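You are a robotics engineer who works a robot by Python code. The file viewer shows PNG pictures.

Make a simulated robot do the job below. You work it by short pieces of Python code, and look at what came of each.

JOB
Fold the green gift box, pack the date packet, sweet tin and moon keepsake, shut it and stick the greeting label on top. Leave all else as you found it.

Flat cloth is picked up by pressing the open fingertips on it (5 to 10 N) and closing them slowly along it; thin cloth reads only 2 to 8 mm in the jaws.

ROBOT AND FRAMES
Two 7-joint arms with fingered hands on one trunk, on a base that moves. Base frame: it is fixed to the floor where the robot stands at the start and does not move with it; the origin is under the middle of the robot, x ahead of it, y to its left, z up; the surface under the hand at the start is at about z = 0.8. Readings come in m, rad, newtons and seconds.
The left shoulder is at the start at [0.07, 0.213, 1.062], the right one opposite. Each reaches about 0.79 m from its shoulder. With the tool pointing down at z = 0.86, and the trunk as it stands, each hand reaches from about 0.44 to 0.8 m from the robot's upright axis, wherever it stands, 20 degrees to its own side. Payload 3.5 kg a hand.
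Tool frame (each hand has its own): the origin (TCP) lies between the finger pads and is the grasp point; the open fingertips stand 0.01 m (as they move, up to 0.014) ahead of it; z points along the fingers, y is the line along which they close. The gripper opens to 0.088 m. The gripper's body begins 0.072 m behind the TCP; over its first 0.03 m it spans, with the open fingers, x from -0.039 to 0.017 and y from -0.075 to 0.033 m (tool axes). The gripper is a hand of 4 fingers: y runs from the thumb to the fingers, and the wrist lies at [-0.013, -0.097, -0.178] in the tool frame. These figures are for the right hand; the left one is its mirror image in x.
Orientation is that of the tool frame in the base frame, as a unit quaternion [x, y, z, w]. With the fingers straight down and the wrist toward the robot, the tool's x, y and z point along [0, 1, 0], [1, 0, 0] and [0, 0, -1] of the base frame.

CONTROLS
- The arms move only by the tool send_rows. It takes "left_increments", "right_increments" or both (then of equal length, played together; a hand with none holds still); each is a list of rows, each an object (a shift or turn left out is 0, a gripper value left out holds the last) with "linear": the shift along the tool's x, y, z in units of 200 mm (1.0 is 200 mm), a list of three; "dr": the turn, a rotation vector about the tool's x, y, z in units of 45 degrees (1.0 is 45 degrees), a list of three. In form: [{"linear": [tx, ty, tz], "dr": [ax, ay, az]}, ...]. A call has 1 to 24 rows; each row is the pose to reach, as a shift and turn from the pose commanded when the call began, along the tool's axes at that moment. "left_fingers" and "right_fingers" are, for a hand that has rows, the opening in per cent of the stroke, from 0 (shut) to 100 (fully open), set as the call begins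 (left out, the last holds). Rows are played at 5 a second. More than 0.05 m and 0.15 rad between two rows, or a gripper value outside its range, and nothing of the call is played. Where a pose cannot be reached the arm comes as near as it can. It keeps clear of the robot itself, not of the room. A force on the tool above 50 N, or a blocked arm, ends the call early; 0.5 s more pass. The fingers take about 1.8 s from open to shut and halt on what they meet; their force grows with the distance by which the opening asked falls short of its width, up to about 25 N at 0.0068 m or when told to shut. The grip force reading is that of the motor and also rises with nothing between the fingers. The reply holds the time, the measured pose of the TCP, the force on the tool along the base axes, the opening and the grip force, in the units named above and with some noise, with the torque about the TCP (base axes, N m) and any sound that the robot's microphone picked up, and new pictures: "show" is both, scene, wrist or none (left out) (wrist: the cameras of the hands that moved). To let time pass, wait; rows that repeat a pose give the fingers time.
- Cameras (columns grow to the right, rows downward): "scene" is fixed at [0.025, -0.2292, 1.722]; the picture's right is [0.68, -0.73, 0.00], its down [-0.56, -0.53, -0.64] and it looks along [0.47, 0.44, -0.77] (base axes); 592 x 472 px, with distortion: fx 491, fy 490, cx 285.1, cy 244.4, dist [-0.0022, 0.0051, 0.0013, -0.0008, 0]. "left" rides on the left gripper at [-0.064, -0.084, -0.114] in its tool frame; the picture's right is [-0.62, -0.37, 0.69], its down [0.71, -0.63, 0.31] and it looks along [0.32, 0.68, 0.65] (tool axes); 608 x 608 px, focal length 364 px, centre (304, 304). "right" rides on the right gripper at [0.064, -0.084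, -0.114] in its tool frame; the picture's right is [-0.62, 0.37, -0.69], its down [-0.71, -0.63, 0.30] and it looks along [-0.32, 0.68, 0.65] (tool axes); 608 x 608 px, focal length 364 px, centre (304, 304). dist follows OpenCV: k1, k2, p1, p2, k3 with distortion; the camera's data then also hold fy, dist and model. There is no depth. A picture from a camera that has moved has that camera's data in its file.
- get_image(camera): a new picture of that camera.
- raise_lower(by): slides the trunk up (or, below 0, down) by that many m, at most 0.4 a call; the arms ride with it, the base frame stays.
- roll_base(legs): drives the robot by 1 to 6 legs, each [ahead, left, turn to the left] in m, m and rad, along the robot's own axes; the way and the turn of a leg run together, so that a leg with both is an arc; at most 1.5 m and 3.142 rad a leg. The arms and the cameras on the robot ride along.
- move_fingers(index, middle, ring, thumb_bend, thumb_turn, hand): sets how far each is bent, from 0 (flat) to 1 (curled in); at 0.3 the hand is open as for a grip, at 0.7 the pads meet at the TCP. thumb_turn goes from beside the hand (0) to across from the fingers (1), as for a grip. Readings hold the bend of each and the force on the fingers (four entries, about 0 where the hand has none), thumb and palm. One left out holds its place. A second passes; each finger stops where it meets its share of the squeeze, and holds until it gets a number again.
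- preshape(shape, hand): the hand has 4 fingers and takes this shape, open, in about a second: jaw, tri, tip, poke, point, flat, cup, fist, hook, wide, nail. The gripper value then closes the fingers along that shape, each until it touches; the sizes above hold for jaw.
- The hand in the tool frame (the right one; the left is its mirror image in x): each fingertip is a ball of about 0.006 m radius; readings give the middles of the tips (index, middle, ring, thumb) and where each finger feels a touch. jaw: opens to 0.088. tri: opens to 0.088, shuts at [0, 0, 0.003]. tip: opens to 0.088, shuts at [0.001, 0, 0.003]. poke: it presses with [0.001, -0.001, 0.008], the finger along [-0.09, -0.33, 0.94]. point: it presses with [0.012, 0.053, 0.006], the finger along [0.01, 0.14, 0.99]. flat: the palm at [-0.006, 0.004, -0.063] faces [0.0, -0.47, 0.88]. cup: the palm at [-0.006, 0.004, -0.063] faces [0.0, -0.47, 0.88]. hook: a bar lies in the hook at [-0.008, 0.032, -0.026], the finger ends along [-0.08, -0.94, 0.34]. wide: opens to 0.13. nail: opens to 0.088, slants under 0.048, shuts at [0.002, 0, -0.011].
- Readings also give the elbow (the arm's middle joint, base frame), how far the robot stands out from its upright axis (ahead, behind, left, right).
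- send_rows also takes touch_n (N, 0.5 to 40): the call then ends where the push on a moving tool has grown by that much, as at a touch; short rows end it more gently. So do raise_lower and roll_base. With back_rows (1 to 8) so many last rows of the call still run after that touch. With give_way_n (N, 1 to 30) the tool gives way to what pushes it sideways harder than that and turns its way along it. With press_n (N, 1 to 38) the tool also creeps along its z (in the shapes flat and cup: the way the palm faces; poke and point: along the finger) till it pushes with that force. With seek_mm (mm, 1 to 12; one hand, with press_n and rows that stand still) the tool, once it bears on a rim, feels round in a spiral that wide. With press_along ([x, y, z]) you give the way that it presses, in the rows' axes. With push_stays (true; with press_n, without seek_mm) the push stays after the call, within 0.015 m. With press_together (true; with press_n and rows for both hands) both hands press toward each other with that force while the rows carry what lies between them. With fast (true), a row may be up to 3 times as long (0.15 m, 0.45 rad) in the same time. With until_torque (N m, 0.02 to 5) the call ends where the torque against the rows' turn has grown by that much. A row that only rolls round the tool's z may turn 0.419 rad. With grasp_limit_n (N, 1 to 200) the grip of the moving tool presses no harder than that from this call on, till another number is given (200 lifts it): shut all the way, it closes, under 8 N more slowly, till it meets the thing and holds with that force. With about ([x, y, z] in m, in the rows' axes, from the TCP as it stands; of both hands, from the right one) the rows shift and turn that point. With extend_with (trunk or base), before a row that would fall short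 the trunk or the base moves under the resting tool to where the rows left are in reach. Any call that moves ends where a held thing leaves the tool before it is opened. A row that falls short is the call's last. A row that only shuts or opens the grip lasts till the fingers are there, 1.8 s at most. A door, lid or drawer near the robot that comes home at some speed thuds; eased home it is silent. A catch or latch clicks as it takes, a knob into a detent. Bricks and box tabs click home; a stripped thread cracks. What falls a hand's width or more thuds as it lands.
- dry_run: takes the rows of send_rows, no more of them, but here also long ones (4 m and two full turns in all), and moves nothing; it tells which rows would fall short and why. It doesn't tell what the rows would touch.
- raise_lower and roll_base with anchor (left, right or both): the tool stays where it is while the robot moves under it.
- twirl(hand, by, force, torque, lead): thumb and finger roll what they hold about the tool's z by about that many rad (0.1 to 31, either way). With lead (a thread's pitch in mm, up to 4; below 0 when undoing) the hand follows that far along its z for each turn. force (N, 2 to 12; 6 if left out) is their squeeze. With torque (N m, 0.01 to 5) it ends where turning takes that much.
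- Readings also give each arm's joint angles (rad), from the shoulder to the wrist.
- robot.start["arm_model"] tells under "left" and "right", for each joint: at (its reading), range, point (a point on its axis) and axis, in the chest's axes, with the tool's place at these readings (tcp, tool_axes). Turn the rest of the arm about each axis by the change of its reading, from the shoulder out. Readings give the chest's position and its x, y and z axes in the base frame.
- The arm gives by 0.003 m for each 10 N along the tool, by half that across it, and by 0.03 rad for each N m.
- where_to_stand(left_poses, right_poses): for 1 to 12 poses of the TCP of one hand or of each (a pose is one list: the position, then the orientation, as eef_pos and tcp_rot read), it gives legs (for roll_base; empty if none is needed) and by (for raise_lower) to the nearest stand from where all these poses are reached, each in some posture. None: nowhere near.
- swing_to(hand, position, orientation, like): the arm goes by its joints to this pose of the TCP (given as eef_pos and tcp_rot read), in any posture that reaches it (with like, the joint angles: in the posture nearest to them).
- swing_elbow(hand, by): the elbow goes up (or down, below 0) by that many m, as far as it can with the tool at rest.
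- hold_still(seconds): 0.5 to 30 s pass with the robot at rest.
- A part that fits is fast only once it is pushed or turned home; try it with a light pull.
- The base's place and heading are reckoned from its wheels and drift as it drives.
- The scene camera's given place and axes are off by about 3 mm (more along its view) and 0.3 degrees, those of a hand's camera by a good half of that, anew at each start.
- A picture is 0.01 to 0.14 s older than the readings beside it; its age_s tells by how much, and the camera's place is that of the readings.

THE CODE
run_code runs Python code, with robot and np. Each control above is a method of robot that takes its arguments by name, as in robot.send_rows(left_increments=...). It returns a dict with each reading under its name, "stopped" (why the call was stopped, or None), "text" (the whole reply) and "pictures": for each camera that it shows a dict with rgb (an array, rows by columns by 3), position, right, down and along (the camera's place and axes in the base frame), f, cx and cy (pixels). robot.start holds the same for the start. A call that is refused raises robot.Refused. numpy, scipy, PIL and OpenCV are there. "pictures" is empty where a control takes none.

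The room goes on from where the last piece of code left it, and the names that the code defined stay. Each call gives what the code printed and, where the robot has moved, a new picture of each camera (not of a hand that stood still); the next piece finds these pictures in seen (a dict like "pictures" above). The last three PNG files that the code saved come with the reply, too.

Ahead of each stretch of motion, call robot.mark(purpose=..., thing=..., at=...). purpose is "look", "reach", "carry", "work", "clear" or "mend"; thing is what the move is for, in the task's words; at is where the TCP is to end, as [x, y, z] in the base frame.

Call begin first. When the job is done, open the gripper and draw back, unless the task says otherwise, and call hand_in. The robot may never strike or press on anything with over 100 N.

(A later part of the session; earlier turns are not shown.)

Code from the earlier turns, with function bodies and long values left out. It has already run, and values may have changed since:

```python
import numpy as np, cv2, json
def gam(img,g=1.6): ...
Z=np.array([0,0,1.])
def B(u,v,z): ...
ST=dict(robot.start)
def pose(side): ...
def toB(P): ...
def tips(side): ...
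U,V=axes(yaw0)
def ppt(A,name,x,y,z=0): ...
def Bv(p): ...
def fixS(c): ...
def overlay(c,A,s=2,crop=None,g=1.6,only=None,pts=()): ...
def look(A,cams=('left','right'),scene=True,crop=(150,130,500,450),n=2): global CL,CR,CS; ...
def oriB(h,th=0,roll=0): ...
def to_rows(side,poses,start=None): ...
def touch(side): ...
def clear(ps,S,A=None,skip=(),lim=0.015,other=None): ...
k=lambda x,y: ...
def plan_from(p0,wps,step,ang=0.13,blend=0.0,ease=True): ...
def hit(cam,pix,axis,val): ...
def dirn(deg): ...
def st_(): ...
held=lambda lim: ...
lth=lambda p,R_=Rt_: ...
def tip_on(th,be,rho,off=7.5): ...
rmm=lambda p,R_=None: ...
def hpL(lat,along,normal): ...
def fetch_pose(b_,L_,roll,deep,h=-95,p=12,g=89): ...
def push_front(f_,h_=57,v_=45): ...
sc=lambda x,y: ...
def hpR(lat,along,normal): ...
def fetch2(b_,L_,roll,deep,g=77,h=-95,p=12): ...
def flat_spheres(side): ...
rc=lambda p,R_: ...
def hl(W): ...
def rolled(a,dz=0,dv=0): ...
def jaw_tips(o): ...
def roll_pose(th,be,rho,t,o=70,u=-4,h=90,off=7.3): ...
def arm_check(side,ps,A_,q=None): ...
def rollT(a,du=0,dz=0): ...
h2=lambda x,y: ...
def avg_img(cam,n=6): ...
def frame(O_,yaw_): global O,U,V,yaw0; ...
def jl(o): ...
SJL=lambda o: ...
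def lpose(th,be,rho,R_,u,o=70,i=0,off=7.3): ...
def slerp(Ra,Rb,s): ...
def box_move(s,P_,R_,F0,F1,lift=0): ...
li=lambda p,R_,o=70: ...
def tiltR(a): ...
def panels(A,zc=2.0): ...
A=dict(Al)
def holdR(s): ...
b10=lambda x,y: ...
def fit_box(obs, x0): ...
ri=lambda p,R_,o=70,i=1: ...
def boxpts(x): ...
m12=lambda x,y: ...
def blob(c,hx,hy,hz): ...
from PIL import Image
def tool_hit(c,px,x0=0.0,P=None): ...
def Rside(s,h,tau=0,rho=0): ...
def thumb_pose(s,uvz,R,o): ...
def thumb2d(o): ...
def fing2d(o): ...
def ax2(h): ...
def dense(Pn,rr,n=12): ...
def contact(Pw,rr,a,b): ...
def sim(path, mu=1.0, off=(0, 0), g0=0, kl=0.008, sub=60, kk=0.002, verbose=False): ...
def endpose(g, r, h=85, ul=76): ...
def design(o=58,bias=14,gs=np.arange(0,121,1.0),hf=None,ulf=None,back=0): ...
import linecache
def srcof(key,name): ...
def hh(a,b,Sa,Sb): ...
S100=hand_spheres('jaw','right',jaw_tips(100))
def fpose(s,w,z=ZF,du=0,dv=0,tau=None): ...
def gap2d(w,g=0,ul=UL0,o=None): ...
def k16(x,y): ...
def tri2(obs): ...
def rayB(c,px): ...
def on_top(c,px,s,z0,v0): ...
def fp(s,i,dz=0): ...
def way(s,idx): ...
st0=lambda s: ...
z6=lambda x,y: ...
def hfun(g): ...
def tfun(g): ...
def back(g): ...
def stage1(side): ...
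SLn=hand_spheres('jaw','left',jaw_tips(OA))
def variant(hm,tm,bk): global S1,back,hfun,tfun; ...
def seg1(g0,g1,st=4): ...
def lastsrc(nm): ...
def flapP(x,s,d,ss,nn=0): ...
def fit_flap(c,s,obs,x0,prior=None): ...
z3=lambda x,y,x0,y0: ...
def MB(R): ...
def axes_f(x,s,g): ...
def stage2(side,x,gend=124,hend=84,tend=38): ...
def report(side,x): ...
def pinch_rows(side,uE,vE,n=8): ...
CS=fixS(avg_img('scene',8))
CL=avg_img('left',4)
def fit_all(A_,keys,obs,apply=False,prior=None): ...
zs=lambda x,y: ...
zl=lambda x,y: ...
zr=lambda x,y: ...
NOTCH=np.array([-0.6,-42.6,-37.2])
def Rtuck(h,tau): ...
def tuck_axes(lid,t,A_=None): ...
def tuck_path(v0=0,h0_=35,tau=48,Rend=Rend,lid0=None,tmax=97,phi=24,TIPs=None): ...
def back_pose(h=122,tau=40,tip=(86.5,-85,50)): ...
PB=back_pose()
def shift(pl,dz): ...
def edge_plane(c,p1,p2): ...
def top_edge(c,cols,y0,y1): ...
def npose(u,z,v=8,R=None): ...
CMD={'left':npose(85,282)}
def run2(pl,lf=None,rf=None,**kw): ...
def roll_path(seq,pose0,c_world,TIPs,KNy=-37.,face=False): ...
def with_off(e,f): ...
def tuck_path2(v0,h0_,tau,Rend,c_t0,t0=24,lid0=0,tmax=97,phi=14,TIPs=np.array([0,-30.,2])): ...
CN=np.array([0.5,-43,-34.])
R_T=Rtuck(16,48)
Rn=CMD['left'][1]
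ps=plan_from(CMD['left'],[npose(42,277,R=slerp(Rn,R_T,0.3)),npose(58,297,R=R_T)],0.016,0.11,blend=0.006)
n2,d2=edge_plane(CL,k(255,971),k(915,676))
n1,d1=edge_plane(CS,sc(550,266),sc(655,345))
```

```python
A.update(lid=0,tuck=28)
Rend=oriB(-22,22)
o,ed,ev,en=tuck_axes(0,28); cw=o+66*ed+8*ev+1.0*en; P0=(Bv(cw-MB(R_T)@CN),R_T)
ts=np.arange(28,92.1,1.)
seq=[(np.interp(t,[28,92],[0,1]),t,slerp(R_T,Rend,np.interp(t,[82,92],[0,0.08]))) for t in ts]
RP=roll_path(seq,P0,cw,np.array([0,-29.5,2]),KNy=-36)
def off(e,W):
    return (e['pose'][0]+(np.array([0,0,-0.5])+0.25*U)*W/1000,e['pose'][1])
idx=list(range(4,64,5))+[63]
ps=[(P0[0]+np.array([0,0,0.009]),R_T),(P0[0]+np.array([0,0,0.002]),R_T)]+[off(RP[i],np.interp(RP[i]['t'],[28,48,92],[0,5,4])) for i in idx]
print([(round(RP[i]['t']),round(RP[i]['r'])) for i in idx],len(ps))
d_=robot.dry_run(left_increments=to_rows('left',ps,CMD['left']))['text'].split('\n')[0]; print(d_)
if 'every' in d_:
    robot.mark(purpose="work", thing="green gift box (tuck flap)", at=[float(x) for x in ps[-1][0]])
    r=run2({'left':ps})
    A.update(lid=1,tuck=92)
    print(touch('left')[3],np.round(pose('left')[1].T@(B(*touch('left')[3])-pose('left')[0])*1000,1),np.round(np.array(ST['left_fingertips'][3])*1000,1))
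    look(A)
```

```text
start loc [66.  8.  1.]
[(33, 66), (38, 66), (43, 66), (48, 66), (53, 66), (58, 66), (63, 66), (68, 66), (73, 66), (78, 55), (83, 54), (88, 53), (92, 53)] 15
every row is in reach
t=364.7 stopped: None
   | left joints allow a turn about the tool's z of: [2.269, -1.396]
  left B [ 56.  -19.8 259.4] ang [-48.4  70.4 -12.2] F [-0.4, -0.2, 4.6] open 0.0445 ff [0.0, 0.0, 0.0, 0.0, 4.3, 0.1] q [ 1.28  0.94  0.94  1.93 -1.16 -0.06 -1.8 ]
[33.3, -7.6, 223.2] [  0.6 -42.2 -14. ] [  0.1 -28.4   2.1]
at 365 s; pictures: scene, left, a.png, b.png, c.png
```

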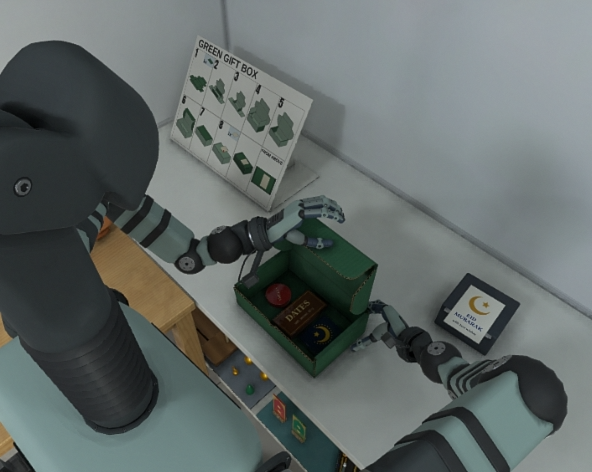

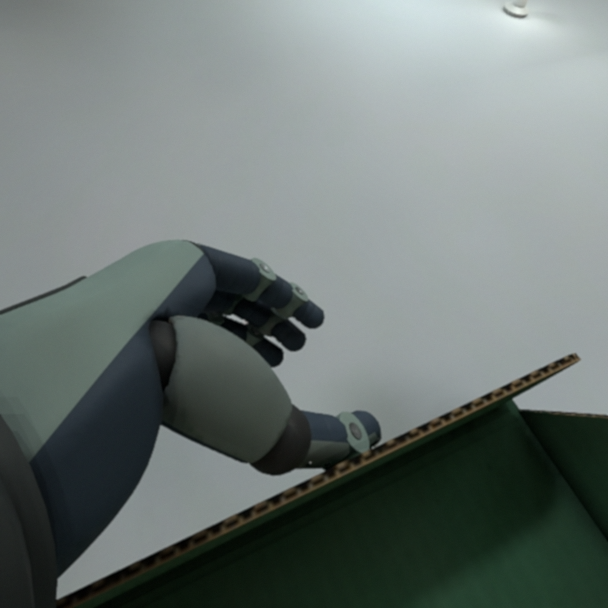

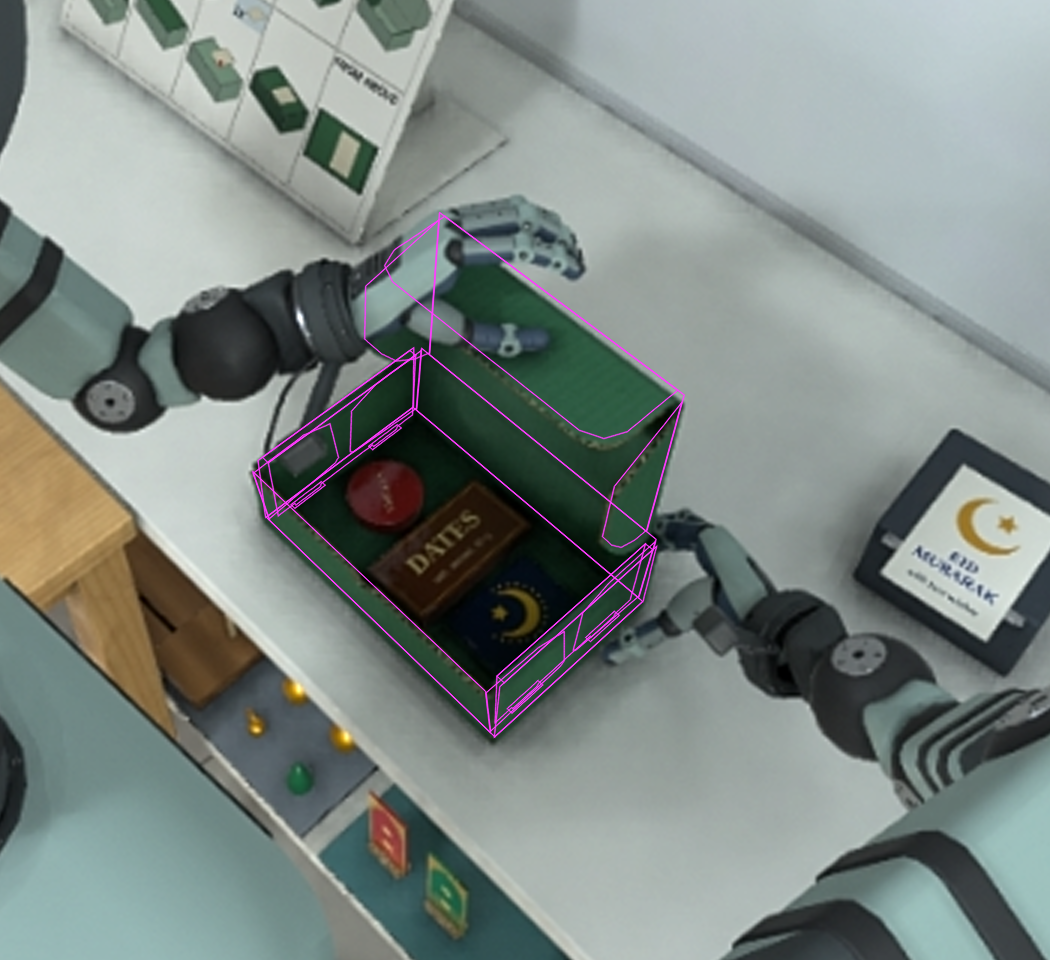

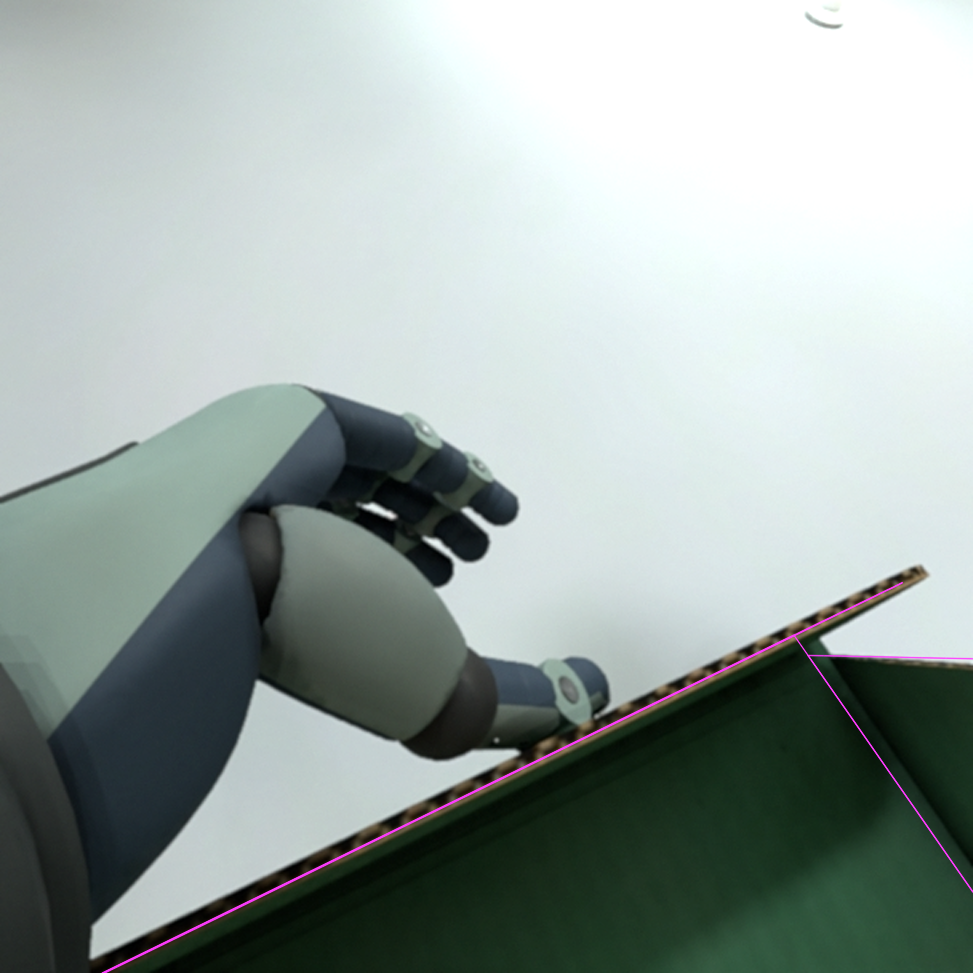

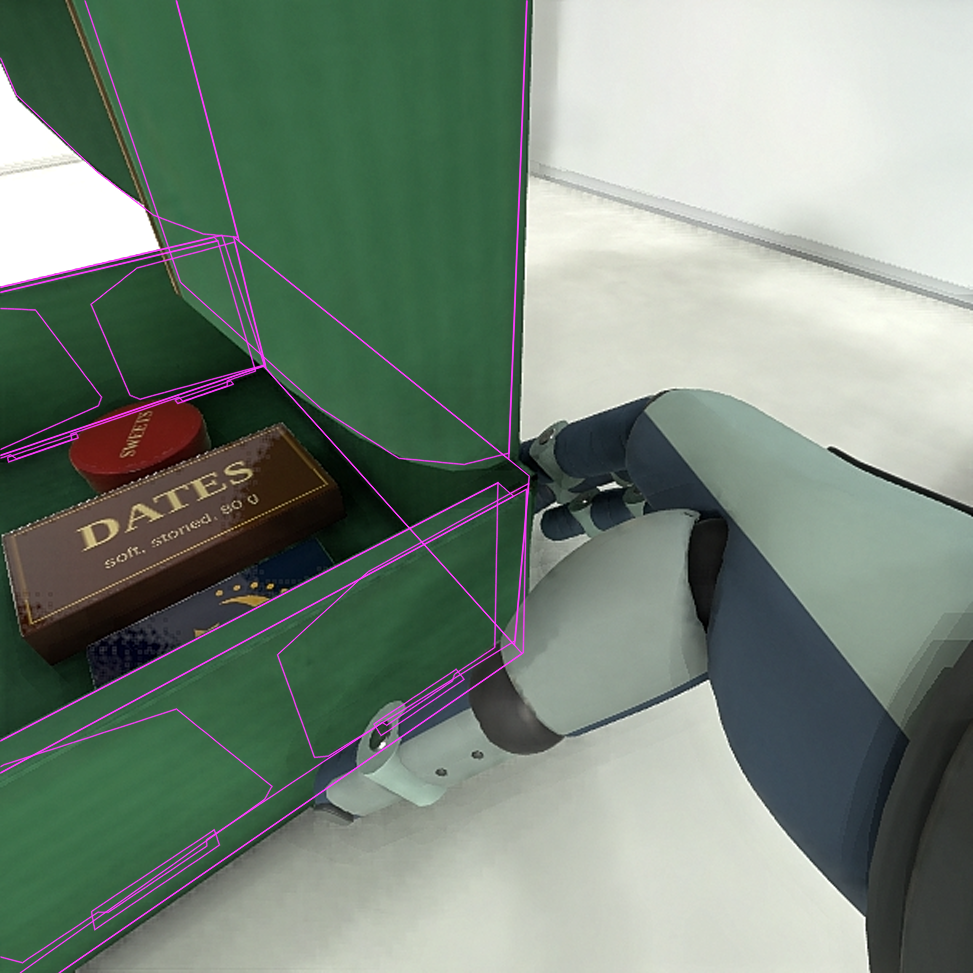

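```python
print('planned',np.round(toB(RP[-1]['pose'][0]),1),'actual',np.round(toB(pose('left')[0]),1))
A.update(lid=1.5,tuck=90.5)
Rn=pose('left')[1]; LID_END=180-A['b']-14
def closing_seq(lid0,t0,Rn,f0,lid1,t1=96,n=60):
    out=[]
    for x in np.linspace(0,1,n+1):
        lid=lid0+(lid1-lid0)*x; f=np.interp(lid,[lid0,62],[0,1])
        out.append((lid,np.interp(x,[0,0.5],[t0,t1]),slerp(Rn,Rend,min(f,1))))
    return out
seq=closing_seq(1.5,90.5,Rn,0,180-A['b']-46)
RP=roll_path(seq,pose('left'),touch('left')[3],np.array([0,-28.5,2]),KNy=-35.6,face=True)
dP=CMD['left'][0]-pose('left')[0]; print(np.round(dP*1000,1))
def off2(e,w,N): return (e['pose'][0]+dP*(1-w)-w*(e['en'][0]*U+e['en'][2]*Z)*0.45*N/1000,e['pose'][1])
idx=list(range(3,60,4))
ps=[off2(RP[i],min(1,i/20),0.22/(RP[i]['r']/1000)) for i in idx]
print([(round(RP[i]['lid']),round(RP[i]['t']),round(RP[i]['r'])) for i in idx],len(ps))
print(clear([RP[i]['pose'] for i in idx],SLn,[dict(A,lid=RP[i]['lid'],tuck=RP[i]['t']) for i in idx],lim=0.015,other=(S100,pose('right'))))
d_=robot.dry_run(left_increments=to_rows('left',ps,CMD['left']))['text'].split('\n')[0]; print(d_)
if 'every' in d_:
    robot.mark(purpose="work", thing="green gift box (lid)", at=[float(x) for x in ps[-1][0]])
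    r=run2({'left':ps})
    A.update(lid=RP[-1]['lid'],tuck=96)
    print(touch('left')[3],np.round(pose('left')[1].T@(B(*touch('left')[3])-pose('left')[0])*1000,1),np.round(np.array(ST['left_fingertips'][3])*1000,1),ST['right_finger forces'],ST['right_force'])
    look(A)
```

```text
planned [ 56.4 -19.2 257.6] actual [ 56.  -19.8 259.4]
start loc [51.7 -7.6  2.4]
[ 1.4  0.5 -3.8]
[(5, 91, 51), (8, 92, 36), (11, 93, 35), (14, 93, 34), (17, 94, 34), (20, 95, 33), (23, 96, 33), (26, 96, 32), (29, 96, 31), (32, 96, 31), (35, 96, 30), (38, 96, 30), (42, 96, 29), (45, 96, 29), (48, 96, 28)] 15
{'thumb/tuck': (1, 1)}
every row is in reach
t=368.2 stopped: None
   | left joints allow a turn about the tool's z of: [2.793, -0.349]
  left B [-25.1 -33.5 179.8] ang [-30.   33.4  -5.1] F [-1.5, 0.4, 3.1] open 0.0455 ff [0.0, 0.0, 0.0, 0.0, 3.7, 0.0] q [ 1.46  1.03  0.83  2.46 -0.72  0.74 -2.07]
[-42.2, -20.8, 154.3] [  6.2 -31.3   9.3] [  1.2 -30.1   2.4] [0.0, 0.1, 0.0, 0.0, 0.0, 0.1] [-0.4, -0.5, 0.0]
at 368 s; pictures: scene, right, left, a.png, b.png, c.png
```

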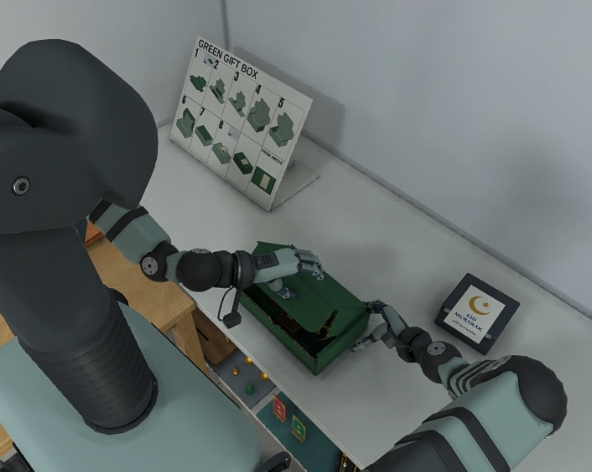

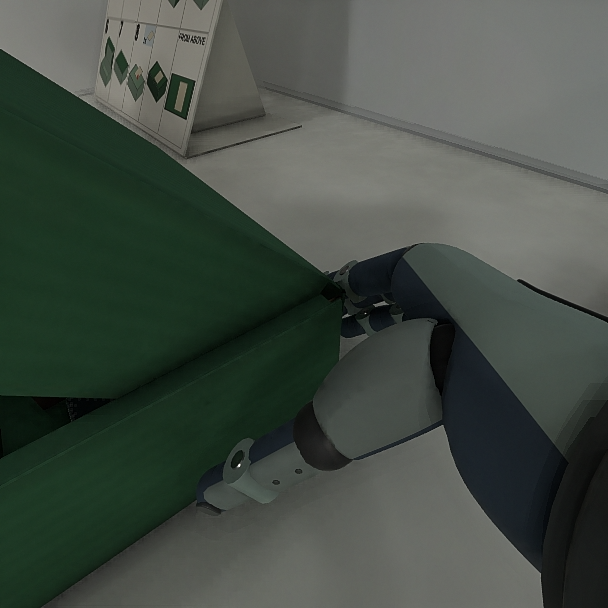

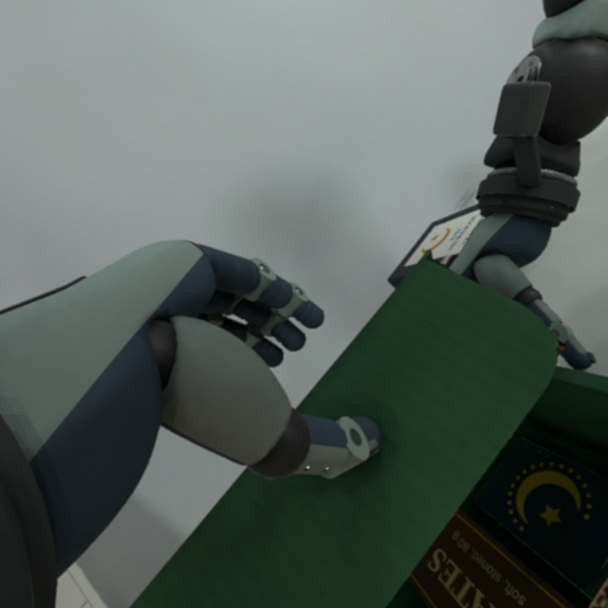

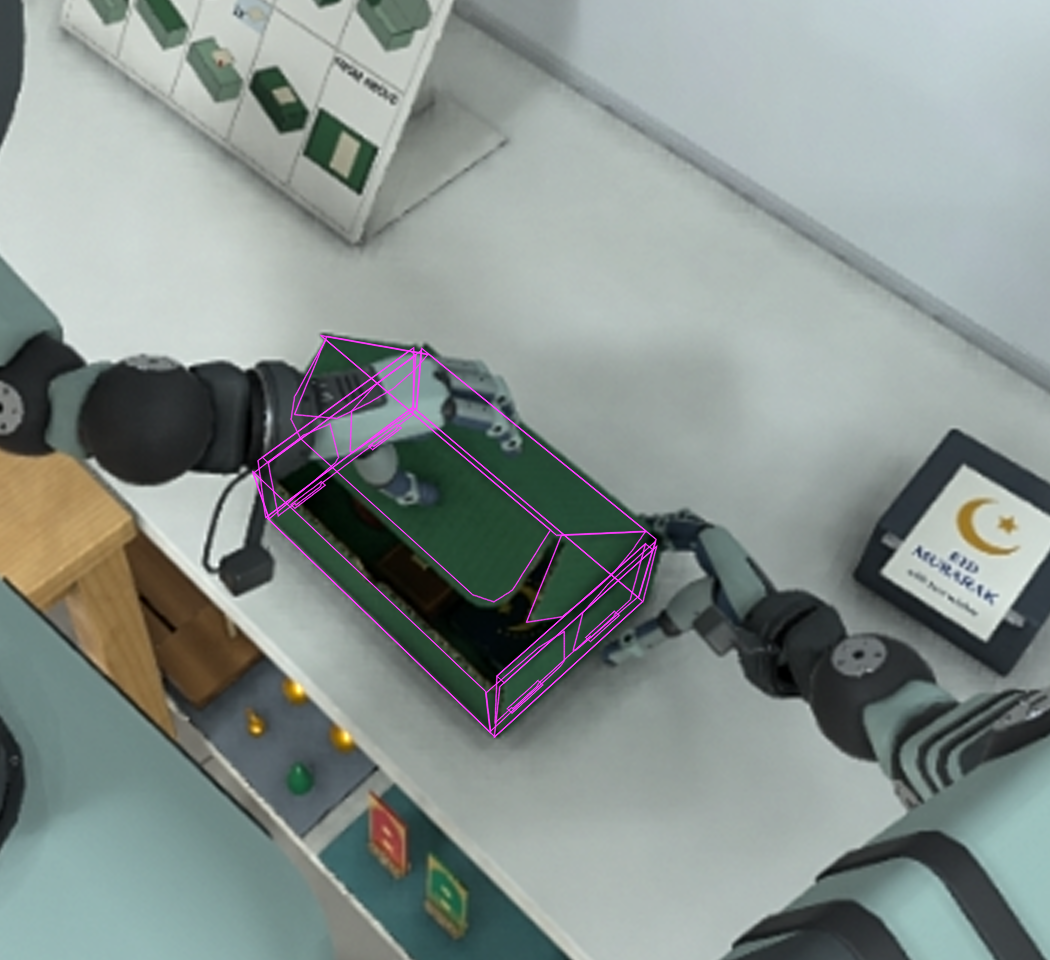

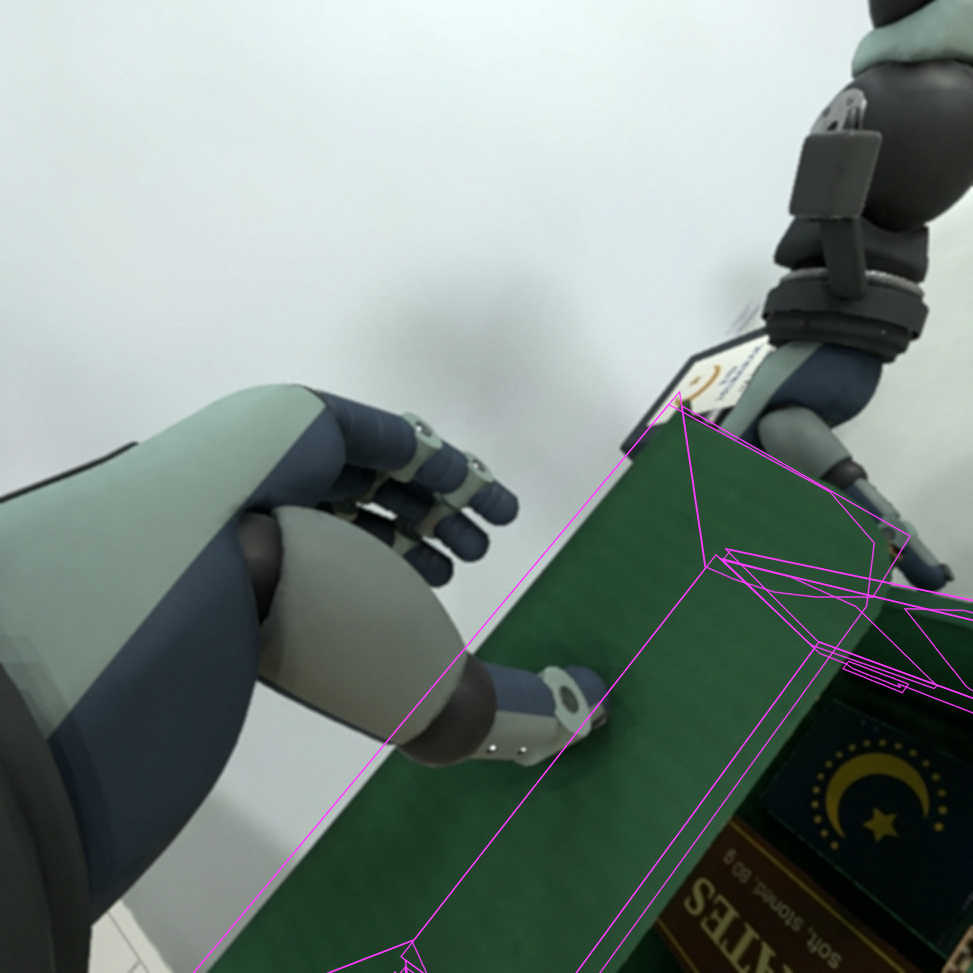

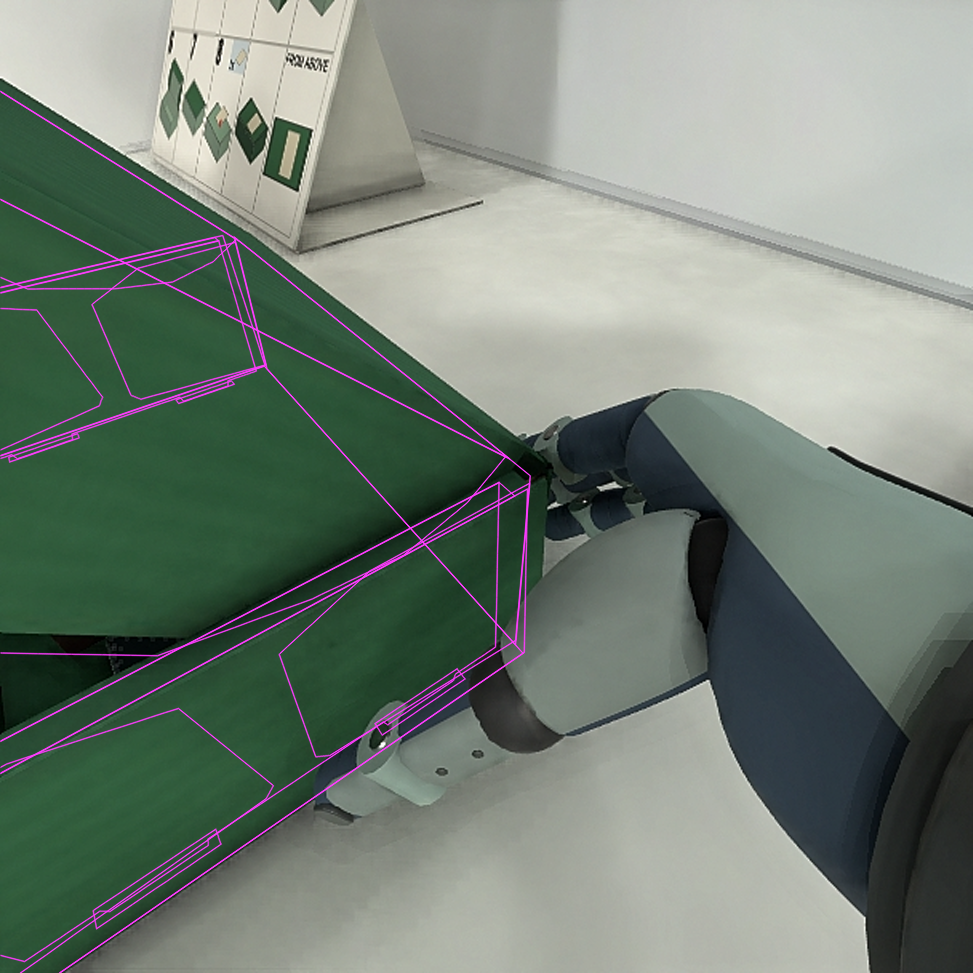

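```python
CS=fixS(avg_img('scene',8)); CL=avg_img('left',4); CR=avg_img('right',4)
Image.fromarray(gam(CS['rgb'],2.0)).crop((220,220,400,390)).resize((1080,1020),Image.BICUBIC).save('a.png')
Image.fromarray(gam(CL['rgb'],2.6)).crop((358,228,608,608)).resize((750,1140),Image.BICUBIC).save('b.png')
Image.fromarray(gam(CR['rgb'],2.6)).crop((0,220,380,480)).resize((1140,780),Image.BICUBIC).save('c.png')
```

```text
at 368 s; pictures: a.png, b.png, c.png
```

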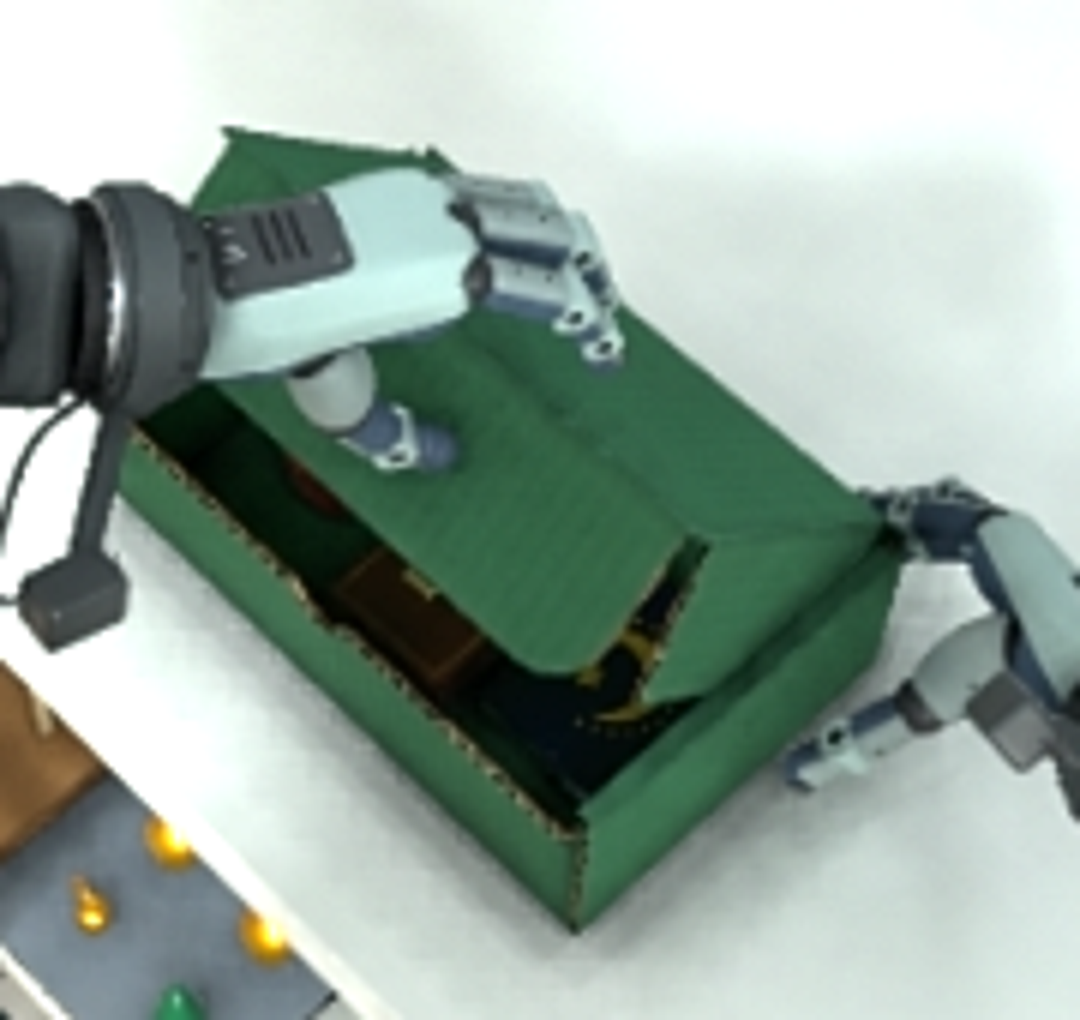

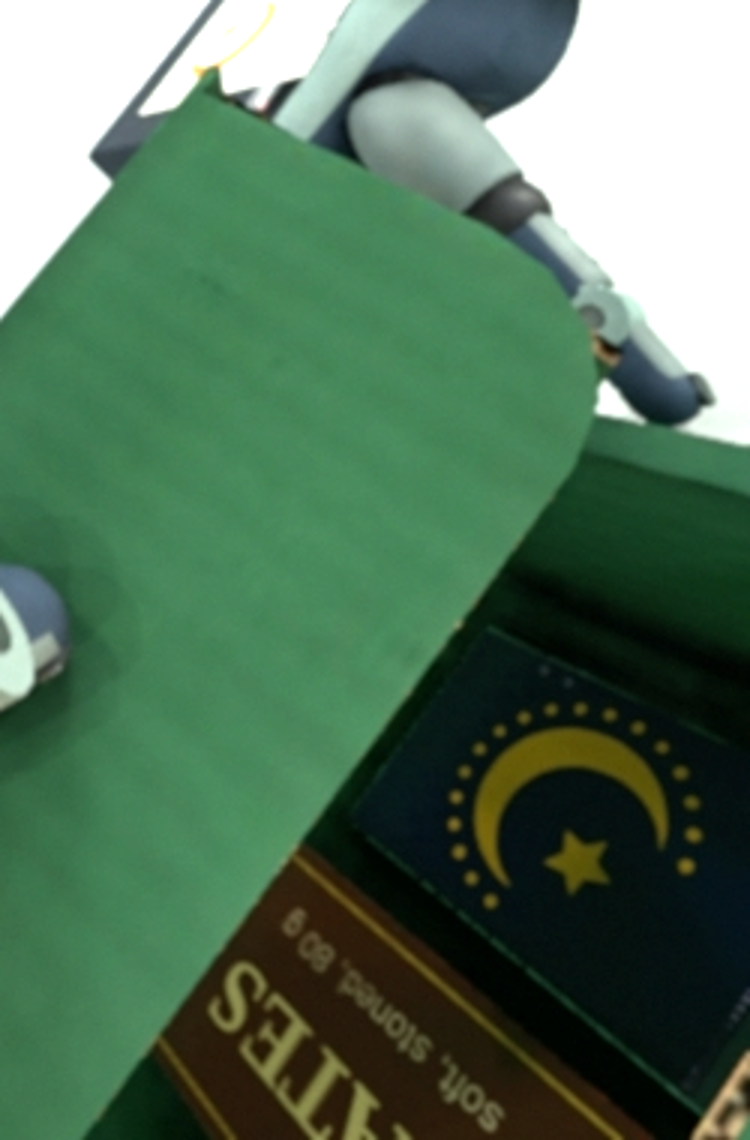

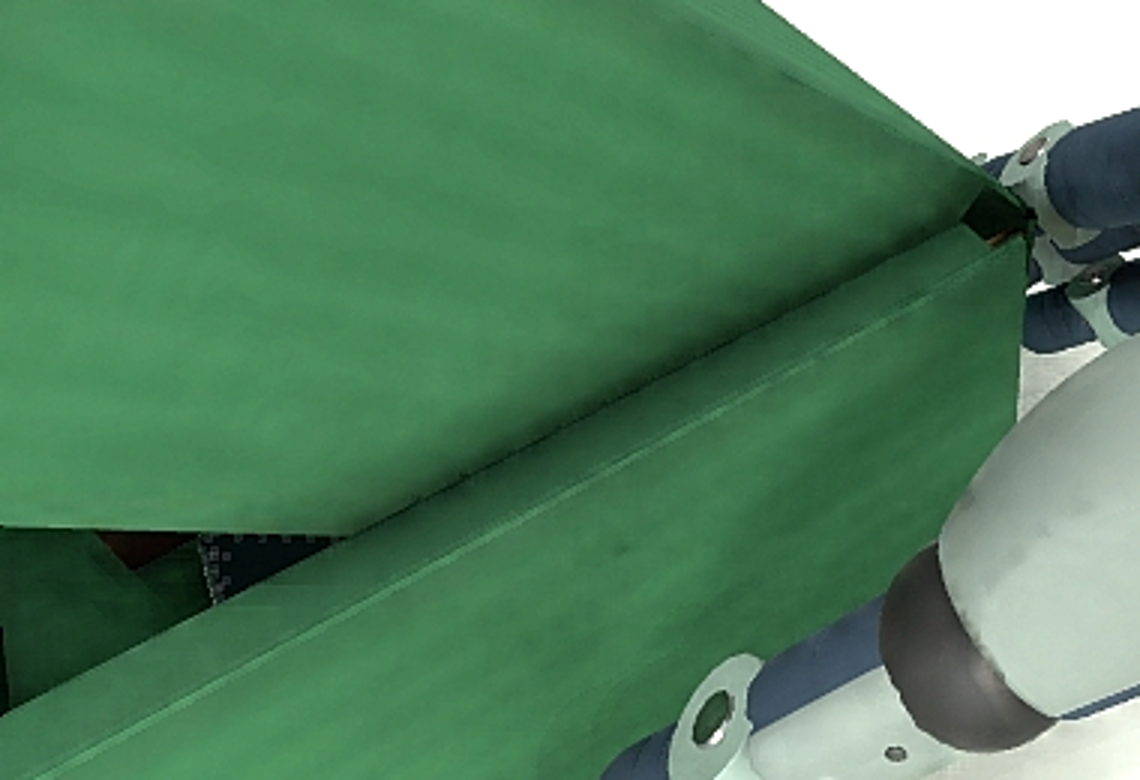

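```python
zs=lambda x,y:(220+(x+0.5)/6-0.5,220+(y+0.5)/6-0.5); zl=lambda x,y:z3(x,y,358,228); zr=lambda x,y:z3(x,y,0,220)
ob=[(CS,zs(576,935),None,(-76,-120,0)),(CS,zs(876,660),None,(76,-120,0)),(CS,zs(900,545),None,(76,-120,74)),(CS,zs(573,836),'f',(72.5,115)),(CS,zs(228,130),'lid',(145,106)),(CS,zs(706,540),'lid',(145,-106)),(CS,zs(432,155),'b',(72.5,114.5)),
    (CL,zl(213,72),'lid',(145,-106)),(CL,zl(574,466),'tuck',(66,-81,-1.5)),(CR,zr(1028,232),None,(76,-120,74))]
fit_all(A,['lid','tuck','f','b'],ob,apply=True,prior={'b':0.3,'f':0.2})
def line_uz(a,b,vs=(30,-30,-70)):
    (n1,d1),(n2,d2)=edge_plane(*a),edge_plane(*b)
    return [np.round(np.linalg.solve(np.array([n1[[0,2]],n2[[0,2]]]),[d1-n1[1]*v,d2-n2[1]*v]),1) for v in vs],round(float(np.degrees(np.arccos(abs(n1@n2)))))
print('tip',line_uz((CS,zs(215,383),zs(515,660)),(CL,zl(85,1140),zl(572,470))))
print('front wall top: scene',[np.round(hit(CS,zs(*p_),2,74.5),1) for p_ in ((135,430),(340,628),(565,830))],'left cam inner',np.round(hit(CL,zl(695,1140),2,74.5),1),np.round(hit(CL,zl(750,1052),2,74.5),1))
print('hinge: scene',[np.round(hit(CS,zs(*p_),2,77),1) for p_ in ((445,162),(640,313),(870,505))])
o,ed,ev,en=tuck_axes(A['lid'],A['tuck']); Hn=ppt(A,'lid',0,0)
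tipo=o+66*ed+1.5*en; Wt=ppt(A,'f',72.5,0,1.5)
print('model hinge',np.round(Hn,1),'tip outer',np.round(tipo,1),'radius',np.linalg.norm(tipo-Hn),'wall inner top',np.round(Wt,1),np.linalg.norm(Wt-Hn))
T_=toB(tips('left')[3]); print('thumb r,n',(T_-o)@ed,(T_-o)@en,'index R',np.round(toB(tips('right')[0]),1))
Image.fromarray(overlay(CS,A,6,(220,220,400,390),2.0,only=['tuck','lid','f','b','sr'])).save('a.png')
Image.fromarray(overlay(CL,A,1.6,g=2.2,only=['tuck','lid','f','tr'])).save('b.png')
```

```text
du,dv,dyaw [4.13 0.02 0.46] {'lid': 51.0, 'tuck': 91.6, 'f': 84.5, 'b': 85.2}
[[0.8, -0.1], [0.4, -0.5], [1.0, 0.2], [-0.7, -0.5], [-0.7, 1.5], [-1.3, -0.8], [-0.3, -0.9], [-0.0, 0.3], [-0.5, -0.5], [-0.0, 2.7], [-0.3, 0.0], [0.3, 0.0]]
tip ([array([-72.4, 130.3]), array([-73.4, 130.5]), array([-74.1, 130.7])], 21)
front wall top: scene [array([-81.2,  94.6,  74.5]), array([-83.4, -11.9,  74.5]), array([ -81.9, -113.6,   74.5])] left cam inner [-81.8 -30.3  74.5] [-81.8 -41.6  74.5]
hinge: scene [array([ 79. , 105.1,  77. ]), array([80.5,  7.3, 77. ]), array([  78., -102.,   77.])]
model hinge [80.6  0.  74.2] tip outer [-69.5   0.  126.8] radius 158.9976094513148 wall inner top [-80.    0.   74.3] 160.62135048993702
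thumb r,n 28.11090506961826 10.91240796664702 index R [ 85.8 -85.6  51.3]
Traceback (most recent call last):
  File "code15", line 36, in overlay
    for n,(M,pl) in panels(A,3.0).items():
                    ~~~~~~^^^^^^^
  File "code172", line 11, in panels
    out=_panels1(A,zc); t=A.get('tl_up',0)
  File "code117", line 3, in panels
    out=_panels0(A,zc); t=A.get('tilt',0); sh=A.get('du',0),A.get('dv',0),A.get('dy',0)
  File "code15", line 11, in panels
    M=T_(t=(0,0,zc)); rect=lambda l,w,w2=None:[(0,-w),(l,-(w2 or w)),(l,(w2 or w)),(0,w)]
TypeError: 'numpy.ndarray' object is not callable
at 368 s; pictures: none, as the robot has not moved
```

```python
src15=''.join(linecache.getlines('code15'))
m=[l for l in src15.split('\n') if l.startswith(('def T_','T_='))]; print(m)
exec(srcof('code15','T_') if m[0].startswith('def') else m[0])
Tt=toB(tips('left')[3])
best=min(((abs((Tt-tuck_axes(l_,t_)[0])@tuck_axes(l_,t_)[3]-7.8)*2+np.linalg.norm(tuck_axes(l_,t_)[0]+67*tuck_axes(l_,t_)[1]+1.5*tuck_axes(l_,t_)[3]-np.array([-73.4,0,130.5])),l_,t_) for l_ in np.arange(47,54,0.25) for t_ in np.arange(82,95,0.5)))
print(best); A.update(lid=best[1],tuck=best[2])
o,ed,ev,en=tuck_axes(A['lid'],A['tuck']); print('thumb r,n',(Tt-o)@ed,(Tt-o)@en)
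Rn=pose('left')[1]; lid1=180-A['b']-31
seq=[(A['lid']+(lid1-A['lid'])*x,A['tuck']+7.5*min(1,x*1.4),slerp(Rn,Rend,x)) for x in np.linspace(0,1,25)]
TIPs=np.array(ST['left_fingertips'][3])*1000
RP=roll_path(seq,pose('left'),Tt-6.3*en,TIPs,KNy=-36,face=True)
dP=CMD['left'][0]-pose('left')[0]; print(np.round(dP*1000,1))
ps=[(RP[i]['pose'][0]+dP*(1-w)-w*(RP[i]['en'][0]*U+RP[i]['en'][2]*Z)*5.5/1000,RP[i]['pose'][1]) for i,w in ((2,0.15),(6,0.4),(10,0.7),(14,0.9),(18,1),(22,1),(23,1))]
print([(round(RP[i]['lid']),round(RP[i]['t']),round(RP[i]['r'])) for i in (0,12,23)])
print(clear([RP[i]['pose'] for i in (12,23)],SLn,[dict(A,lid=RP[i]['lid'],tuck=RP[i]['t']) for i in (12,23)],lim=0.025))
d_=robot.dry_run(left_increments=to_rows('left',ps,CMD['left']))['text'].split('\n')[0]; print(d_)
if 'every' in d_:
    r=run2({'left':ps})
    A.update(lid=RP[-1]['lid'],tuck=RP[-1]['t'])
    print(touch('left')[3],np.round(np.array(ST['left_fingertips'][3])*1000,1),ST['right_finger forces'],ST['right_force'])
    CS=fixS(avg_img('scene',8)); CL=avg_img('left',4); CR=avg_img('right',4)
    Image.fromarray(gam(CS['rgb'],2.0)).crop((220,220,400,390)).resize((1080,1020),Image.BICUBIC).save('a.png')
    Image.fromarray(gam(CL['rgb'],2.6)).crop((308,228,608,608)).resize((900,1140),Image.BICUBIC).save('b.png')
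    Image.fromarray(overlay(CR,A,1.6)).save('c.png')
```

```text
['def T_(R=np.eye(3),t=(0,0,0)):']
(np.float64(1.5317496603484804), np.float64(50.75), np.float64(87.0))
thumb r,n 29.62861941411345 8.44180784315517
start loc [ 29.6 -23.1   2.1]
[ 3.2  1.5 -2.5]
[(51, 87, 29), (58, 93, 28), (64, 94, 26)]
{'fingers/lid': (10, 1), 'fingers/tuck': (18, 0), 'thumb/lid': (17, 1), 'thumb/tuck': (1, 1)}
every row is in reach
t=370.1 stopped: None
   | left joints allow a turn about the tool's z of: [2.967, -0.175]
  left B [-35.4 -37.4 142. ] ang [-25.8  21.9  -0.3] F [-3.5, 1.3, 2.6] open 0.0461 ff [0.0, 0.1, 0.0, 0.0, 4.9, 0.1] q [ 1.57  0.89  0.81  2.44 -0.41  1.03 -1.76]
[-57.8, -25.4, 122.6] [ -0.7 -31.    1.4] [5.0, 0.1, 0.1, 0.0, 0.0, 0.0] [4.3, -0.7, 0.0]
at 370 s; pictures: scene, left, a.png, b.png, c.png
```

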